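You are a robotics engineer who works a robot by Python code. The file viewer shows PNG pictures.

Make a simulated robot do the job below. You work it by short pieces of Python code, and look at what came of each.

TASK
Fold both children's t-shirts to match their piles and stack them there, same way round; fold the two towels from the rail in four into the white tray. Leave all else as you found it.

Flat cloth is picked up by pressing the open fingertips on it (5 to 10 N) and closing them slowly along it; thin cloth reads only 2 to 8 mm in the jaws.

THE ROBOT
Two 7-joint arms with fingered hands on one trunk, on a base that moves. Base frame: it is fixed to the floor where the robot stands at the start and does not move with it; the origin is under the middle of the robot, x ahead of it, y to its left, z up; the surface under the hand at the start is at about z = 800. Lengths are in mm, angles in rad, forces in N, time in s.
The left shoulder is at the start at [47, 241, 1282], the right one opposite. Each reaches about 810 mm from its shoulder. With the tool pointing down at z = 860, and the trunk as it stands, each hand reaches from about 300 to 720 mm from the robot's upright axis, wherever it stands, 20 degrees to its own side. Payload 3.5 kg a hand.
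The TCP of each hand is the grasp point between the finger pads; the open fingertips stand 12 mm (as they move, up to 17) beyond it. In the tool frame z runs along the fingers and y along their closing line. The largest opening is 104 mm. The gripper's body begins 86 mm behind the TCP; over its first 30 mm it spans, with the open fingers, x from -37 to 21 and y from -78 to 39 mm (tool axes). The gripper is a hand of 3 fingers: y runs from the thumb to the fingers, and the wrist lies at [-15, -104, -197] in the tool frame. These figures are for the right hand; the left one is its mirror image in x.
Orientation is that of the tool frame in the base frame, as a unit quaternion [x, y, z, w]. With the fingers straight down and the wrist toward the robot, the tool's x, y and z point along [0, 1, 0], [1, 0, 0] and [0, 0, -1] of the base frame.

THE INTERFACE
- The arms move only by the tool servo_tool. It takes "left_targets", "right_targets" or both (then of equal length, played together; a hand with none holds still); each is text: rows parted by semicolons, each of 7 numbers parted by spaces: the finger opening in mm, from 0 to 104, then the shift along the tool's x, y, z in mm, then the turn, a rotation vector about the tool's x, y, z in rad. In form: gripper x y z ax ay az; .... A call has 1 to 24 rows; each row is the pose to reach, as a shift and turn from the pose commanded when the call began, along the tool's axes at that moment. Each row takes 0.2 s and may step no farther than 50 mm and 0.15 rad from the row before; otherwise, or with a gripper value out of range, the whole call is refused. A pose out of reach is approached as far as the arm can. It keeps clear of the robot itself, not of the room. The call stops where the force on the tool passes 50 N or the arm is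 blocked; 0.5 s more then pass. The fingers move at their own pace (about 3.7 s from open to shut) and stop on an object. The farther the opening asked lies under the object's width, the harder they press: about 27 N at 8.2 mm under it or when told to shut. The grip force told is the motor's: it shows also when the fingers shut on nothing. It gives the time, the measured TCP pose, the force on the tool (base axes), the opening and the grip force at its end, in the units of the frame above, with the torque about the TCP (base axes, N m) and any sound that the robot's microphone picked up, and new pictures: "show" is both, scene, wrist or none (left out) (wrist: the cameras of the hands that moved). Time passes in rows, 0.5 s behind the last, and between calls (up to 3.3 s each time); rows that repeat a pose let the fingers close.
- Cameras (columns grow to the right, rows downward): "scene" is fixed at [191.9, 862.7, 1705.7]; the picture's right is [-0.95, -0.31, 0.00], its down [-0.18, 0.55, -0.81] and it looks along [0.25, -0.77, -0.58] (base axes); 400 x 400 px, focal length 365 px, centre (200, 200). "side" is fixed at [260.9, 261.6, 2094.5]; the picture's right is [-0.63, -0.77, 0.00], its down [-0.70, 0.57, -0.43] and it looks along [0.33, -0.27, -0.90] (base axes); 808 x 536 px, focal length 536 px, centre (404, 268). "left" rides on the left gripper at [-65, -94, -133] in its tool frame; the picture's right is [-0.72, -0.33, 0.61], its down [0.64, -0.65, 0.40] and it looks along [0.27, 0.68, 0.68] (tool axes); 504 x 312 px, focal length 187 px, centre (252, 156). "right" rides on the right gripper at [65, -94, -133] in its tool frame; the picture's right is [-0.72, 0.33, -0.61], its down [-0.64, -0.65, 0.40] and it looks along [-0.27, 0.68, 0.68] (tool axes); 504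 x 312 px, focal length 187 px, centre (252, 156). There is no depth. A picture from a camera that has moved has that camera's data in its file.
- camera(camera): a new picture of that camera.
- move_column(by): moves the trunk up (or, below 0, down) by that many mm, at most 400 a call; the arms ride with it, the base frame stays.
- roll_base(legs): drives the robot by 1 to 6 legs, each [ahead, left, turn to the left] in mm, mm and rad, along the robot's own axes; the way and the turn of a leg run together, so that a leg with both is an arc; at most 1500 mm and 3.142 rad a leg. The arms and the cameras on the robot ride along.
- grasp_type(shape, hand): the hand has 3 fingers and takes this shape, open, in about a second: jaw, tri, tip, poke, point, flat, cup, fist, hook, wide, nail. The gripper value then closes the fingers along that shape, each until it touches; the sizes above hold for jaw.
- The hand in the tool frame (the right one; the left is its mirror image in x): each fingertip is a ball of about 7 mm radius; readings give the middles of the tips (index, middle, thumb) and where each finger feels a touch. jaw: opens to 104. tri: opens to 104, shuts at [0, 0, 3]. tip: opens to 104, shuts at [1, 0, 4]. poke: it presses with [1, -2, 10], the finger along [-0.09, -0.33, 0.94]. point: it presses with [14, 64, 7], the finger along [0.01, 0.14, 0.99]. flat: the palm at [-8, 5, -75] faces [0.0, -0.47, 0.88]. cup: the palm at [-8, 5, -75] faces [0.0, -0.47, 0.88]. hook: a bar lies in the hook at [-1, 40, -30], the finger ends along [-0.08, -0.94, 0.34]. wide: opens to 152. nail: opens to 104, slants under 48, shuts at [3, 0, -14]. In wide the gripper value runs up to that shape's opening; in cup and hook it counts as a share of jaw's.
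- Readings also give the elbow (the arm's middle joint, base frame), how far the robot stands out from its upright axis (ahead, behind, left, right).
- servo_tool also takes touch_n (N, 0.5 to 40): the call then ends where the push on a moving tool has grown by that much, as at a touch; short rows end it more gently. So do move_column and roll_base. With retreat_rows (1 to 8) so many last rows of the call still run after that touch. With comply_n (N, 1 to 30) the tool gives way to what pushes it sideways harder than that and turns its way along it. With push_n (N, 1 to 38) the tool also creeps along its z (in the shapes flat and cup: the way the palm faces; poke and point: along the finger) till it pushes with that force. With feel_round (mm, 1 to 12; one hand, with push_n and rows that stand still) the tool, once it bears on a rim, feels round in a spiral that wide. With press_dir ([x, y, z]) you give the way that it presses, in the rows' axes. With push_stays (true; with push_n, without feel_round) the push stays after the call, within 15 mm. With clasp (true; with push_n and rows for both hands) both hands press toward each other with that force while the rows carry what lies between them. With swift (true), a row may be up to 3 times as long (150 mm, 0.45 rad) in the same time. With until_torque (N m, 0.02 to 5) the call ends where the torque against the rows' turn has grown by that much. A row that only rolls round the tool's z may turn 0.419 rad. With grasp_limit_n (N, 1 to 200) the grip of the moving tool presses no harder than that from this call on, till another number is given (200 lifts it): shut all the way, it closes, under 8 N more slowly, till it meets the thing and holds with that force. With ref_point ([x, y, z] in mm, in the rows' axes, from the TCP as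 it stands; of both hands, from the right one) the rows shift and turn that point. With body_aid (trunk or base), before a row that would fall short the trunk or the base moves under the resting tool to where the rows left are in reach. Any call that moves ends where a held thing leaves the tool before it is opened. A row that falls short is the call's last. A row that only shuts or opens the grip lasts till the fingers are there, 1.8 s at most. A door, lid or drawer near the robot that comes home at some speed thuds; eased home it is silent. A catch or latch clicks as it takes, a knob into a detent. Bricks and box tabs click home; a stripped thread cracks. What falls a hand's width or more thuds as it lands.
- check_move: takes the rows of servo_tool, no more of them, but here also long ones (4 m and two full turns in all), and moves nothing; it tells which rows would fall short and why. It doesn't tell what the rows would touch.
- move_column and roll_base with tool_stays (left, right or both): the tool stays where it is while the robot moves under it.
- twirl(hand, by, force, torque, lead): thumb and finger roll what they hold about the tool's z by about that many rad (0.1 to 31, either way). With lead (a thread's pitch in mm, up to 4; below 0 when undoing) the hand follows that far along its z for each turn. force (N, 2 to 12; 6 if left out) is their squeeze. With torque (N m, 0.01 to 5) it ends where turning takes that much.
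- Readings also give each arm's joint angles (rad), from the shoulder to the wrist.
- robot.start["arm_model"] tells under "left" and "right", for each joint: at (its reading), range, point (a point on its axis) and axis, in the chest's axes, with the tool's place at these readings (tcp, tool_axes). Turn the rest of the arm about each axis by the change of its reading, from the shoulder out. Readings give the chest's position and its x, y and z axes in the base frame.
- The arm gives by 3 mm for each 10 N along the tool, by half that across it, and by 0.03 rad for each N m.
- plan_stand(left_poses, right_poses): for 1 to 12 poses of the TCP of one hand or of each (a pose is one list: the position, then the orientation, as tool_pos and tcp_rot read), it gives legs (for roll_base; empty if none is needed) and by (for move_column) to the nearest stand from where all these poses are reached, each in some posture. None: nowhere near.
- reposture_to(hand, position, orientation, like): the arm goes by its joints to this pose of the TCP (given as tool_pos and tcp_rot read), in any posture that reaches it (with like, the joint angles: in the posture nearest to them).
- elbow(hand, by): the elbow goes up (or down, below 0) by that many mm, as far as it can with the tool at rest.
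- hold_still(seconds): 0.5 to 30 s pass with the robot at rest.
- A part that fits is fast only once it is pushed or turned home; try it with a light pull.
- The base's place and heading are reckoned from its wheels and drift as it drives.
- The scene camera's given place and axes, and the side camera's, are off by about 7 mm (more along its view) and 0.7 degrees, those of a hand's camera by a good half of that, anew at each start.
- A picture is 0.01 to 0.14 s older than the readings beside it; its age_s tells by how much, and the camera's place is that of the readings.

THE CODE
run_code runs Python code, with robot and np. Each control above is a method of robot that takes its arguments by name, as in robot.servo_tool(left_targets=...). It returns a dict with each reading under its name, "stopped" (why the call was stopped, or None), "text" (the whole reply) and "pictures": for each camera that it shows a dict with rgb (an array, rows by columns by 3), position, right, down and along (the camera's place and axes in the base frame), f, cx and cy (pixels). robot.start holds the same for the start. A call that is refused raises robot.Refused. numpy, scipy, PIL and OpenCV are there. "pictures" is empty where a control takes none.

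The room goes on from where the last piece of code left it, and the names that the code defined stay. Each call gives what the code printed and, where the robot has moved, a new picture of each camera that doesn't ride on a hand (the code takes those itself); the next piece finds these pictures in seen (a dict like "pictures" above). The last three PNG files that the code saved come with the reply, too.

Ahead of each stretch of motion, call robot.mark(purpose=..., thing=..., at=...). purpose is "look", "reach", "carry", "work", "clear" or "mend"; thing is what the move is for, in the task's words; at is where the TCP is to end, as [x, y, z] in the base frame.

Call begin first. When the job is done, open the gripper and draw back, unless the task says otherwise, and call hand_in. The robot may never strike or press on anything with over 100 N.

Request:
begin()

```text
The code runs in /workdir/runs/start0.
clock: 0.0
left_tool_pos: [385.6, 139.3, 1334.8]
left_tcp_rot: [0.707, 0.707, -0.001, 0.001]
left_force: [0.0, 0.0, 0.0]
left_ft_torque: [0.0, 0.0, 0.0]
left_opening: 103.7
left_finger_force: 0.1
left_shape: jaw
left_fingertips: [[-6.6, 58.2, 2.6], [10.6, 59.2, 3.6], [-0.4, -58.8, 1.9]]
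left_joint angles: [2.356, 0.712, -1.445, 2.039, 1.691, -1.698, 1.337]
left_elbow: [231.0, 416.0, 1446.0]
right_tool_pos: [511.9, -245.7, 1417.2]
right_tcp_rot: [0.708, 0.706, 0.001, 0.001]
right_force: [0.0, 0.0, 0.0]
right_ft_torque: [0.0, 0.0, 0.0]
right_opening: 103.6
right_finger_force: 0.1
right_shape: jaw
right_fingertips: [[6.8, 58.0, 3.8], [-10.8, 58.0, 4.6], [0.2, -58.8, 1.4]]
right_joint angles: [2.313, 0.677, -1.443, 1.339, -1.588, 1.712, -2.478]
right_elbow: [243.0, -407.0, 1442.0]
trunk travel left (down, up): [-378.0, 377.0]
robot x, y, heading: [1.5, 3.2, 0.001]
stands out: [590.0, 240.0, 480.0, 480.0]
chest position: [26.6, 0.0, 1283.4]
chest axes: [[0.9973, 0.0, -0.0738], [0.0, 1.0, 0.0], [0.0738, 0.0, 0.9973]]
at 0 s; pictures: scene, side
```

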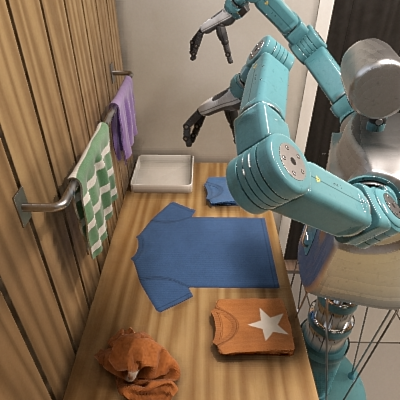

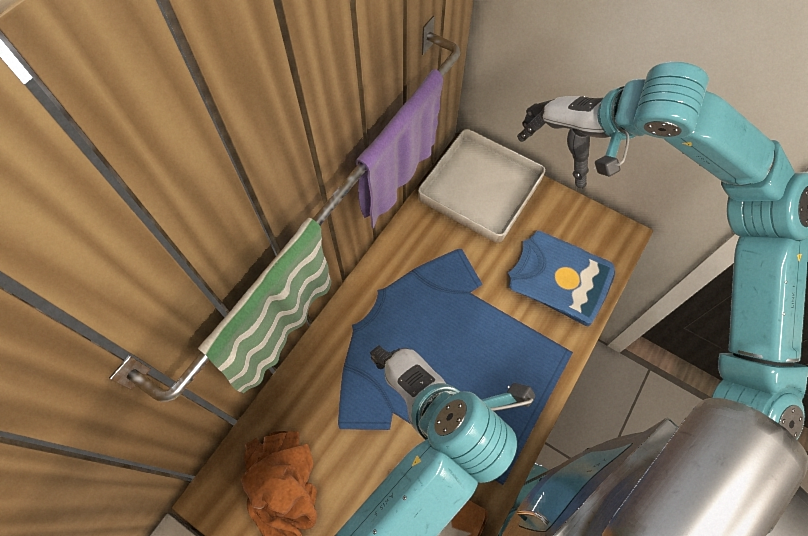

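```python
import numpy as np, cv2, json
from PIL import Image
print(robot.start.keys())
print(json.dumps(robot.start['arm_model'], default=lambda o: np.array(o).tolist()))
P0=robot.start['pictures']
def save(name,rgb,scale=1,box=None):
    im=Image.fromarray(np.asarray(rgb).astype(np.uint8))
    if box: im=im.crop(box)
    if scale!=1: im=im.resize((int(im.width*scale),int(im.height*scale)),Image.LANCZOS)
    im.save(name)
save('scene0.png',P0['scene']['rgb'],3)
save('side0.png',P0['side']['rgb'],2)
l=robot.camera(camera='left'); r=robot.camera(camera='right')
print(l.keys())
L0=l['pictures']['left']; R0=r['pictures']['right']
save('lr0.png',np.vstack([L0['rgb'],R0['rgb']]),2)
for p in (L0,R0,P0['scene'],P0['side']): print({k:v for k,v in p.items() if k!='rgb'})
```

```text
dict_keys(['stopped', 'text', 'clock', 'left_tool_pos', 'left_tcp_rot', 'left_force', 'left_ft_torque', 'left_opening', 'left_finger_force', 'left_shape', 'left_fingertips', 'left_joint angles', 'left_elbow', 'right_tool_pos', 'right_tcp_rot', 'right_force', 'right_ft_torque', 'right_opening', 'right_finger_force', 'right_shape', 'right_fingertips', 'right_joint angles', 'right_elbow', 'trunk travel left (down, up)', 'robot x, y, heading', 'stands out', 'chest position', 'chest axes', 'pictures', 'arm_model'])
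{"left": {"at": [2.35585, 0.71244, -1.44531, 2.0382, 1.69175, -1.69786, 1.33762], "range": [[-1.15192, 2.96706], [-0.40143, 2.56563], [-2.56563, 2.56563], [0.03491, 2.51327], [-2.86234, 2.86234], [-2.00713, 2.00713], [-3.00197, 3.00197]], "point": [[20.0, 173.5, 0.0], [20.0, 240.5, 0.0], [68.4, 299.7, 48.4], [192.1, 416.1, 177.0], [218.6, 337.2, 219.9], [235.5, 154.5, 266.7], [271.7, 154.5, 225.3]], "axis": [[0.0, -1.0, 0.0], [-0.7068, 0.0, 0.7074], [-0.5353, -0.6537, -0.5349], [0.7592, -0.0948, -0.644], [-0.0894, 0.9648, -0.2473], [-0.7317, -0.2321, -0.6409], [-0.659, 0.0004, 0.7522]], "slides": [false, false, false, false, false, false, false], "tcp": [354.2, 139.3, 77.7], "tool_axes": [[-0.0005, 1.0, -0.001], [0.9973, 0.0005, 0.0736], [0.0736, -0.0009, -0.9973]]}, "right": {"at": [2.31326, 0.67701, -1.44321, 1.33867, -1.58825, 1.71234, -2.47907], "range": [[-1.15192, 2.96706], [-0.40143, 2.56563], [-2.56563, 2.56563], [0.03491, 2.51327], [-2.86234, 2.86234], [-2.00713, 2.00713], [-3.00197, 3.00197]], "point": [[20.0, -173.5, 0.0], [20.0, -240.5, 0.0], [72.0, -297.2, 47.7], [203.9, -407.3, 173.7], [261.5, -375.7, 240.4], [355.0, -260.6, 358.0], [391.3, -260.6, 316.7]], "axis": [[0.0, -1.0, 0.0], [0.6761, 0.0, -0.7368], [0.5743, -0.6265, 0.527], [-0.7294, -0.0991, 0.6769], [0.494, 0.6082, 0.6213], [-0.4605, 0.7892, -0.4064], [0.6604, -0.0013, -0.7509]], "slides": [false, false, false, false, false, false, false], "tcp": [474.1, -245.7, 169.2], "tool_axes": [[0.0018, 1.0, -0.0001], [0.9971, -0.0018, 0.0756], [0.0756, -0.0003, -0.9971]]}}
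dict_keys(['stopped', 'text', 'taken', 'pictures'])
{'position': array([ 290.5,   75. , 1467.2]), 'right': array([-0.3255, -0.7208, -0.612 ]), 'down': array([-0.6533,  0.6393, -0.4056]), 'along': array([ 0.6836,  0.2678, -0.679 ]), 'f': 186.6, 'cx': 252.0, 'cy': 156.0, 'age_s': 0.038}
{'position': array([ 417.1, -180.8, 1549.5]), 'right': array([ 0.3239, -0.7189,  0.6151]), 'down': array([-0.6528, -0.6404, -0.4047]), 'along': array([ 0.6849, -0.2705, -0.6766]), 'f': 186.6, 'cx': 252.0, 'cy': 156.0, 'age_s': 0.042}
{'position': array([ 191.9,  862.7, 1705.7]), 'right': array([-0.9504, -0.3111,  0.    ]), 'down': array([-0.1806,  0.5517, -0.8143]), 'along': array([ 0.2533, -0.7738, -0.5805]), 'f': 365.4, 'cx': 200.0, 'cy': 200.0, 'age_s': 0.053}
{'position': array([ 260.9,  261.6, 2094.5]), 'right': array([-0.6349, -0.7726,  0.    ]), 'down': array([-0.6965,  0.5723, -0.4328]), 'along': array([ 0.3344, -0.2748, -0.9015]), 'f': 535.7, 'cx': 404.0, 'cy': 268.0, 'age_s': 0.089}
at 0 s; pictures: scene0.png, side0.png, lr0.png
```

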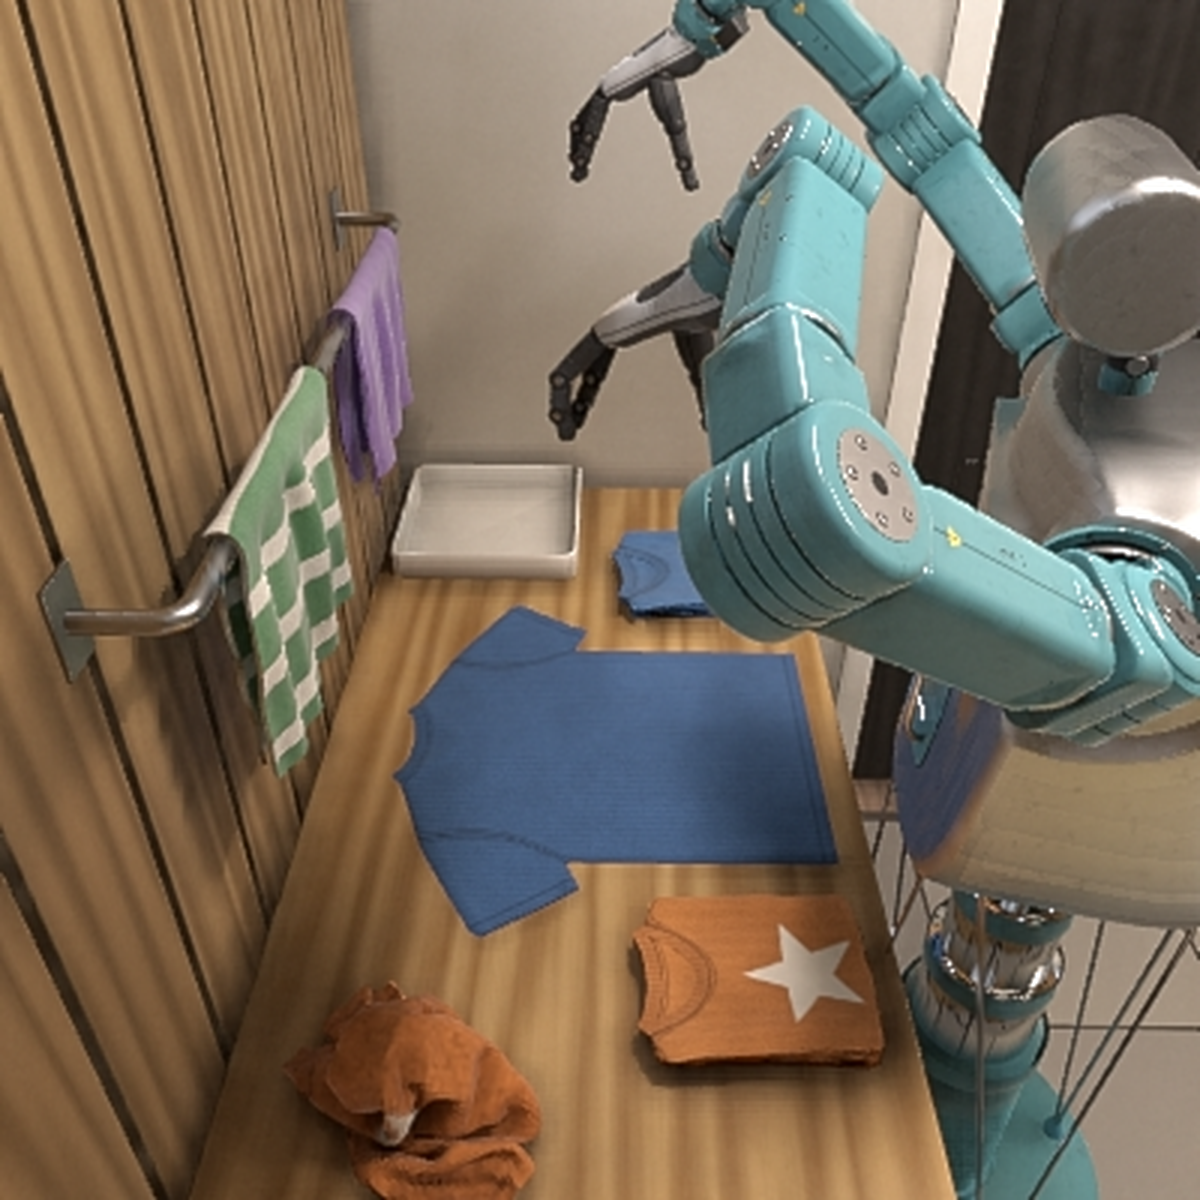

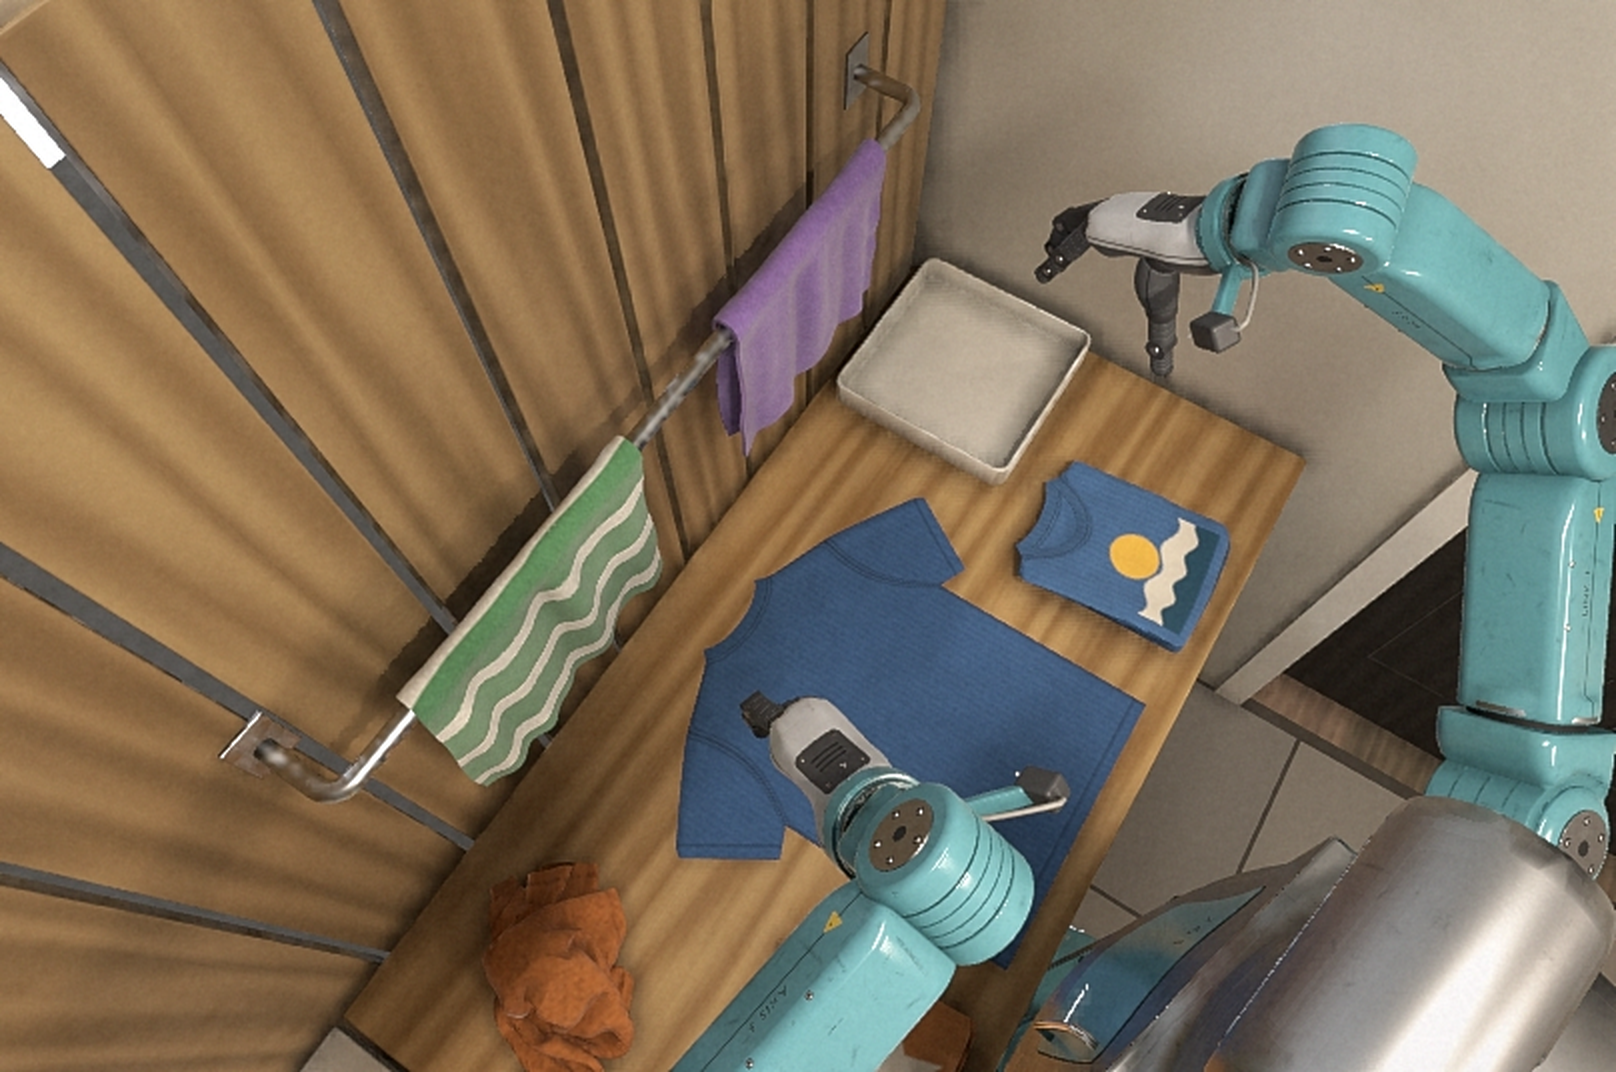

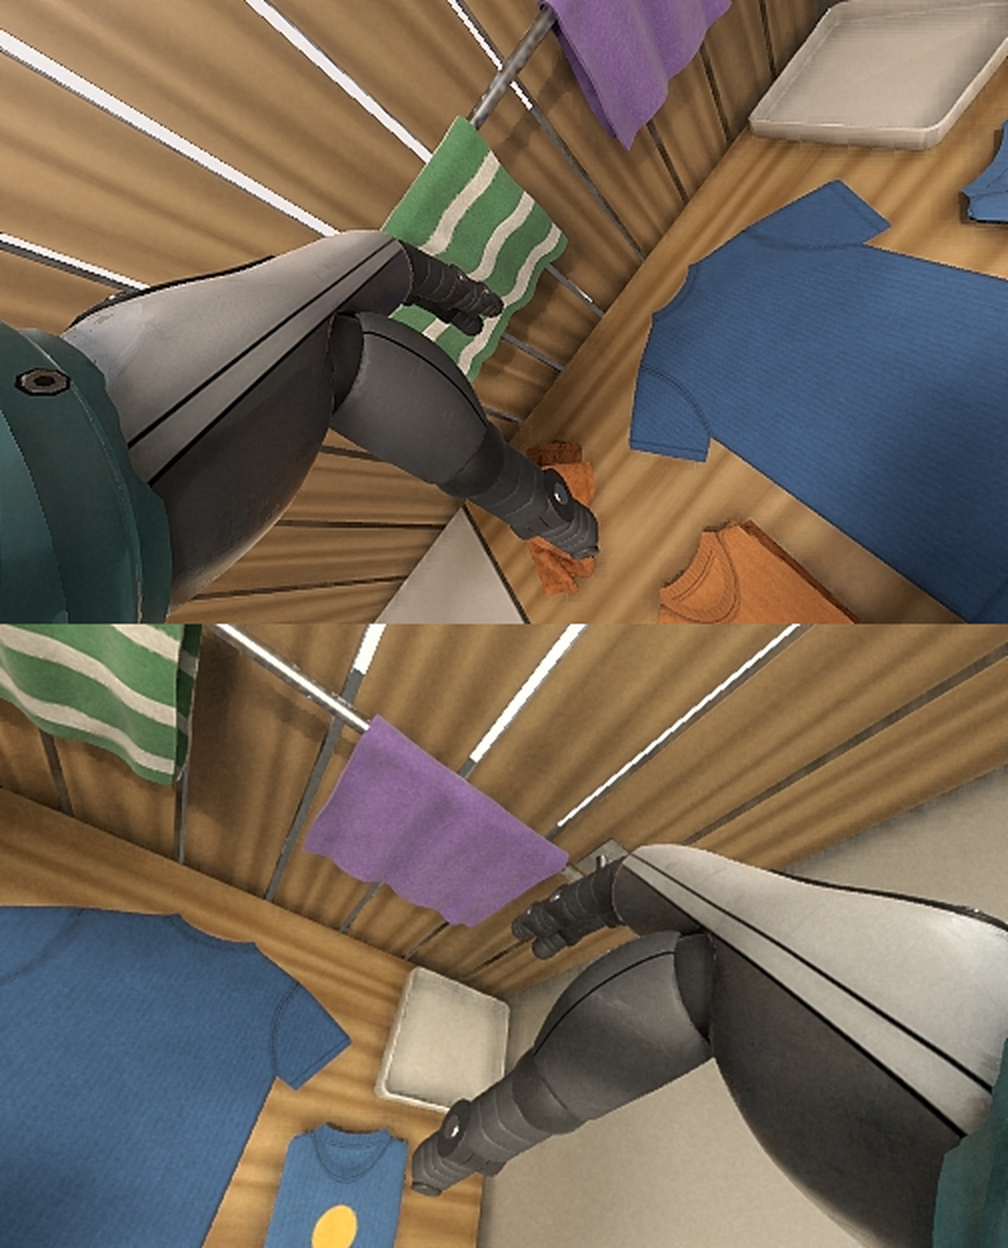

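```python
from PIL import ImageDraw
def proj(c,P):
    P=np.asarray(P,float); d=P-c['position']
    z=d@c['along']
    return np.stack([c['cx']+c['f']*(d@c['right'])/z, c['cy']+c['f']*(d@c['down'])/z],-1), z
def ray(c,u,v):
    d=c['along']+c['right']*(u-c['cx'])/c['f']+c['down']*(v-c['cy'])/c['f']
    return d/np.linalg.norm(d)
def onz(c,u,v,z=800):
    d=ray(c,u,v); t=(z-c['position'][2])/d[2]; return c['position']+t*d
def onx(c,u,v,x):
    d=ray(c,u,v); t=(x-c['position'][0])/d[0]; return c['position']+t*d
def tri(obs):
    A=np.zeros((3,3));b=np.zeros(3)
    for c,u,v in obs:
        d=ray(c,u,v);M=np.eye(3)-np.outer(d,d);A+=M;b+=M@c['position']
    p=np.linalg.solve(A,b)
    res=[np.linalg.norm(np.cross(ray(c,u,v),p-c['position'])) for c,u,v in obs]
    return p.round(1),np.round(res,1)
def ortho(c,z=800,xr=(150,950),yr=(-900,900),s=1.0,grid=100,lab=True):
    # picture: up = +x, left = +y
    W=int((yr[1]-yr[0])*s);H=int((xr[1]-xr[0])*s)
    yy=yr[1]-(np.arange(W)+.5)/s; xx=xr[1]-(np.arange(H)+.5)/s
    X,Y=np.meshgrid(xx,yy,indexing='ij')
    uv,d=proj(c,np.stack([X,Y,np.full_like(X,z)],-1))
    uv[d<=1]=-100
    im=cv2.remap(np.asarray(c['rgb']).astype(np.uint8),(uv[...,0]-.5).astype(np.float32),(uv[...,1]-.5).astype(np.float32),cv2.INTER_CUBIC)
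    if grid:
        I=Image.fromarray(im);D=ImageDraw.Draw(I,'RGBA')
        for x in range(int(np.ceil(xr[0]/grid)*grid),int(xr[1])+1,grid):
            r=(xr[1]-x)*s; D.line([(0,r),(W,r)],fill=(255,255,255,70)); D.text((2,r-11),str(x),fill=(255,255,0,255))
        for y in range(int(np.ceil(yr[0]/grid)*grid),int(yr[1])+1,grid):
            r=(yr[1]-y)*s; D.line([(r,0),(r,H)],fill=(255,255,255,70)); D.text((r+2,2),str(y),fill=(255,255,0,255))
        im=np.array(I)
    return im
save('o1.png',np.vstack([ortho(P0['side']),ortho(P0['scene'])]))
save('o2.png',np.vstack([ortho(L0),ortho(R0)]))
```

```text
at 0 s; pictures: o1.png, o2.png
```

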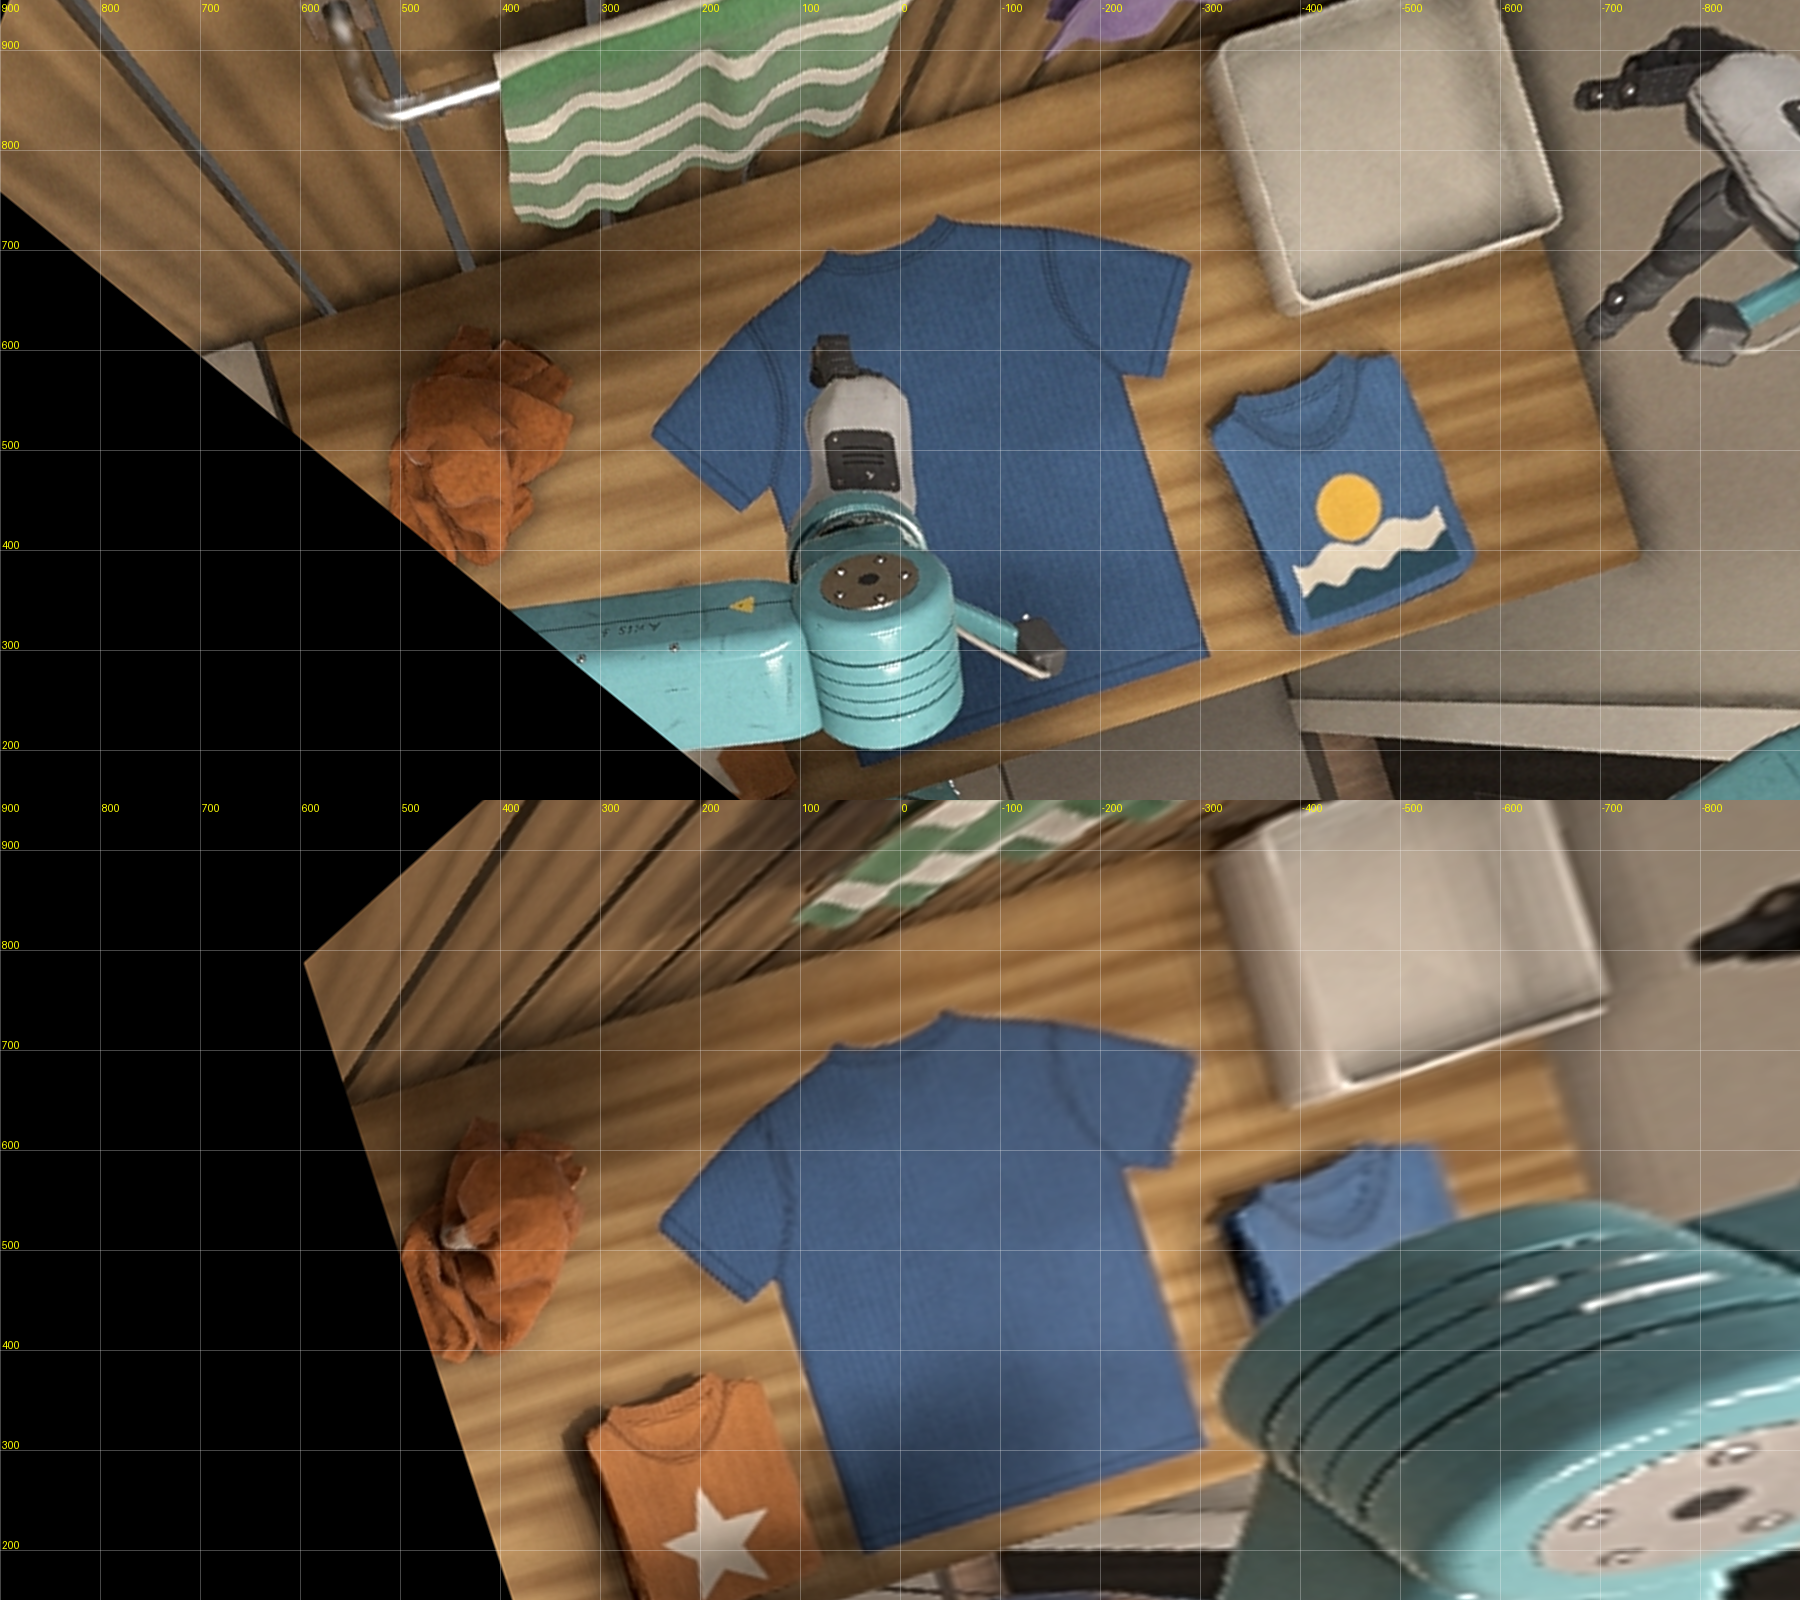

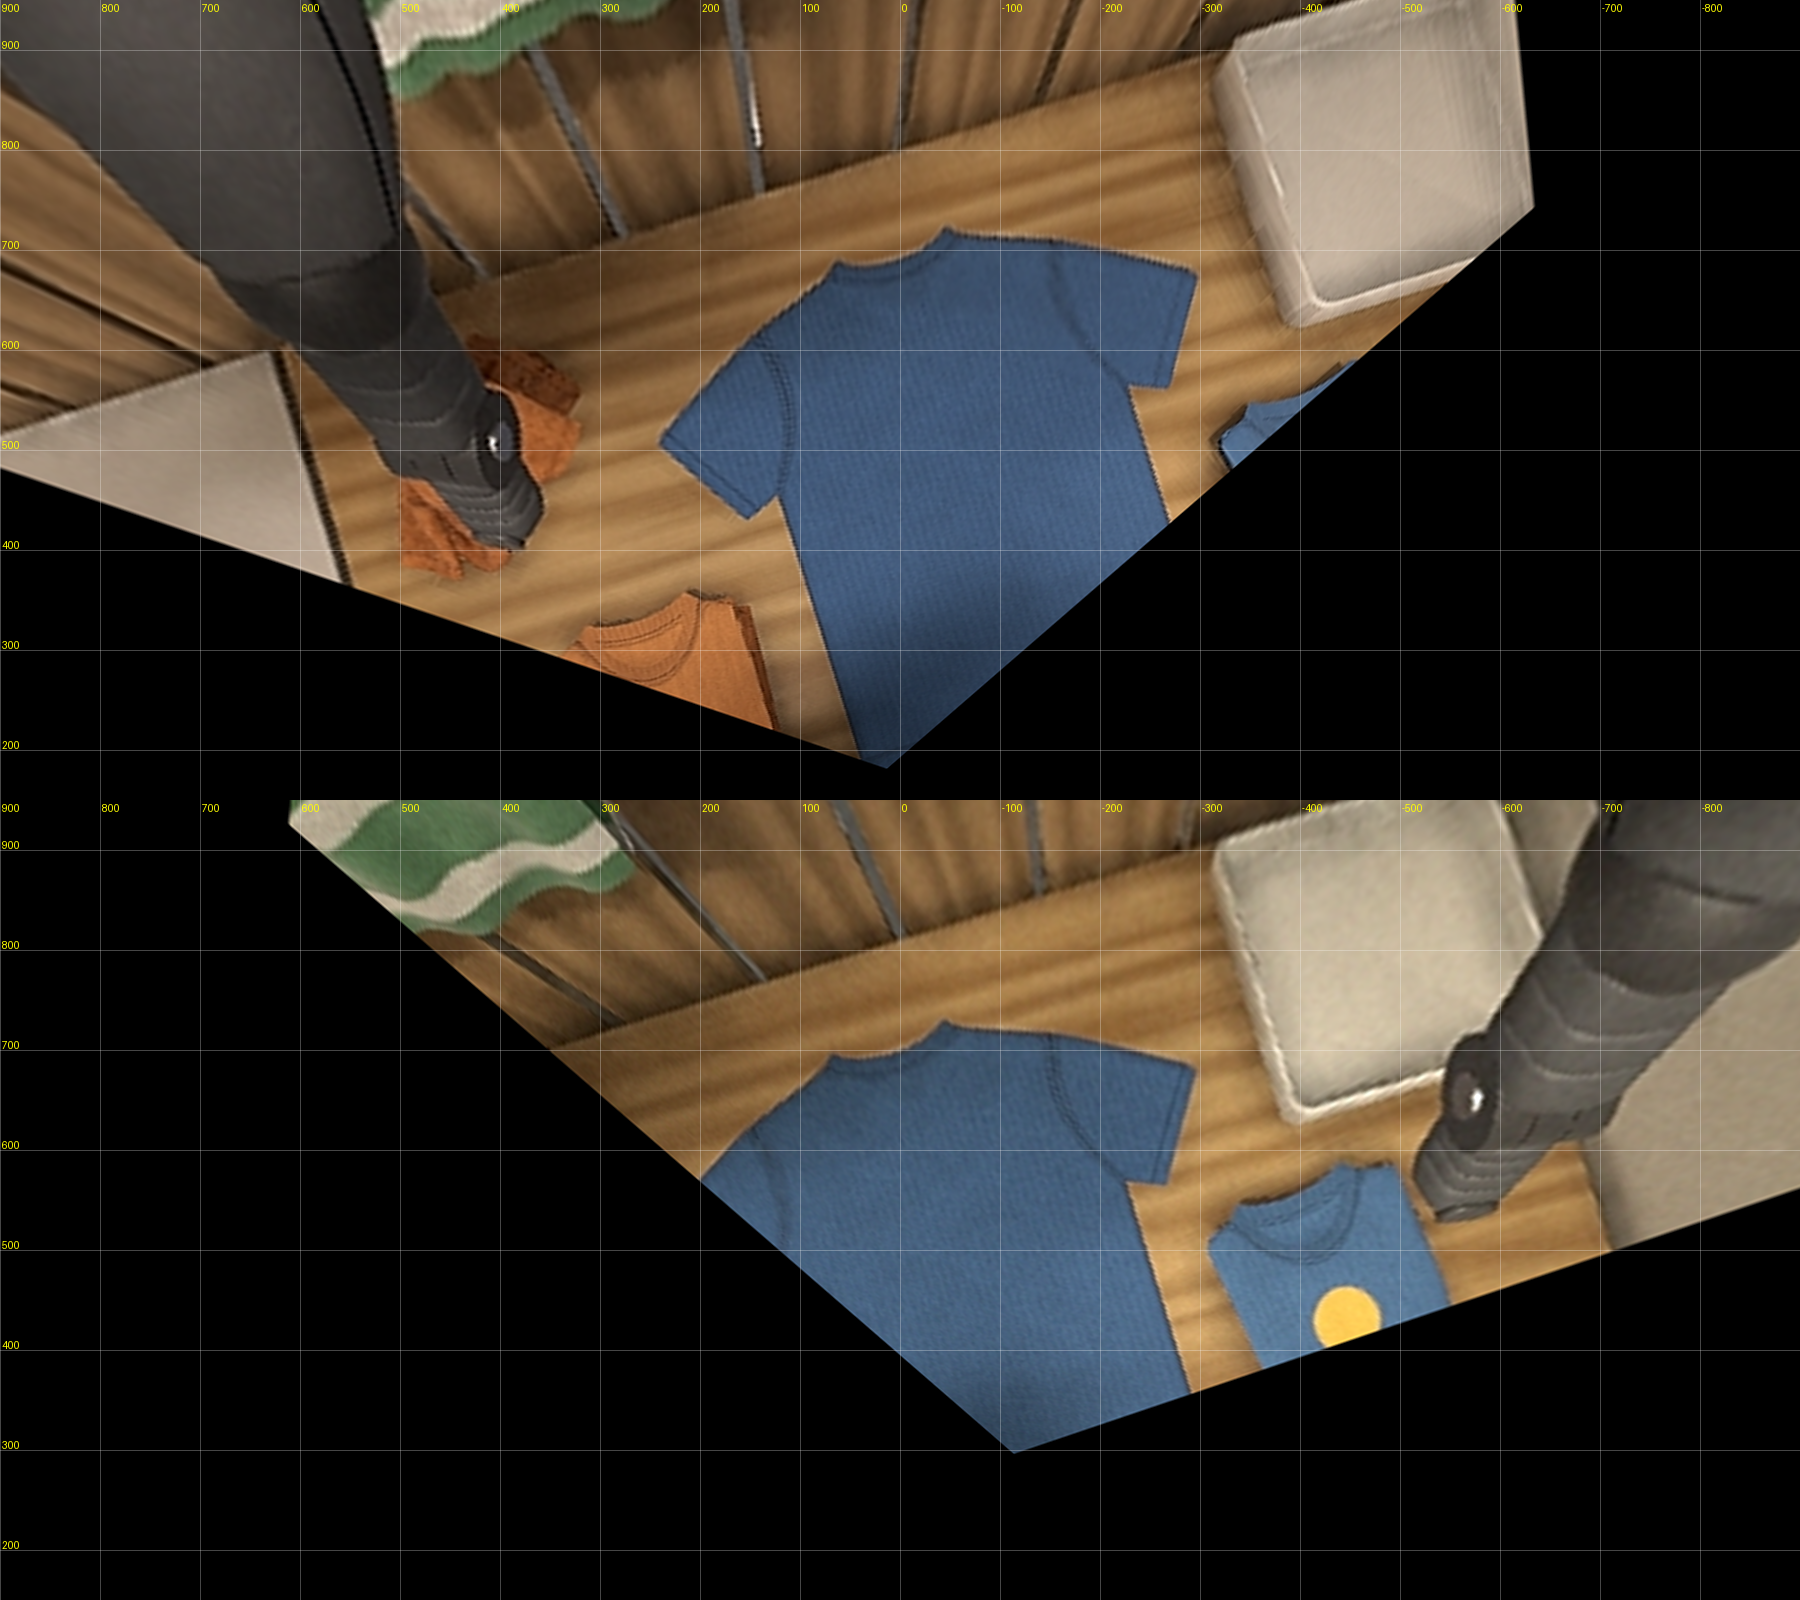

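```python
TH=np.radians(18.0)
RT=np.array([[np.cos(TH),-np.sin(TH),0],[np.sin(TH),np.cos(TH),0],[0,0,1]])
def T2B(p): return np.asarray(p,float)@RT.T
def B2T(p): return np.asarray(p,float)@RT
def camT(c):
    d=dict(c)
    for k in ('position','right','down','along'): d[k]=B2T(c[k])
    return d
cs={'side':camT(P0['side']),'scene':camT(P0['scene']),'L':camT(L0),'R':camT(R0)}
for k,c in cs.items(): print(k,c['position'].round(0))
kw=dict(xr=(100,850),yr=(-900,550),s=1.2,grid=50)
save('o1.png',np.vstack([ortho(cs['side'],**kw),ortho(cs['scene'],**kw)]))
save('o2.png',np.vstack([ortho(cs['L'],**kw),ortho(cs['R'],**kw)]))
```

```text
side [ 329.  168. 2094.]
scene [ 449.  761. 1706.]
L [ 299.  -18. 1467.]
R [ 341. -301. 1550.]
at 0 s; pictures: o1.png, o2.png
```

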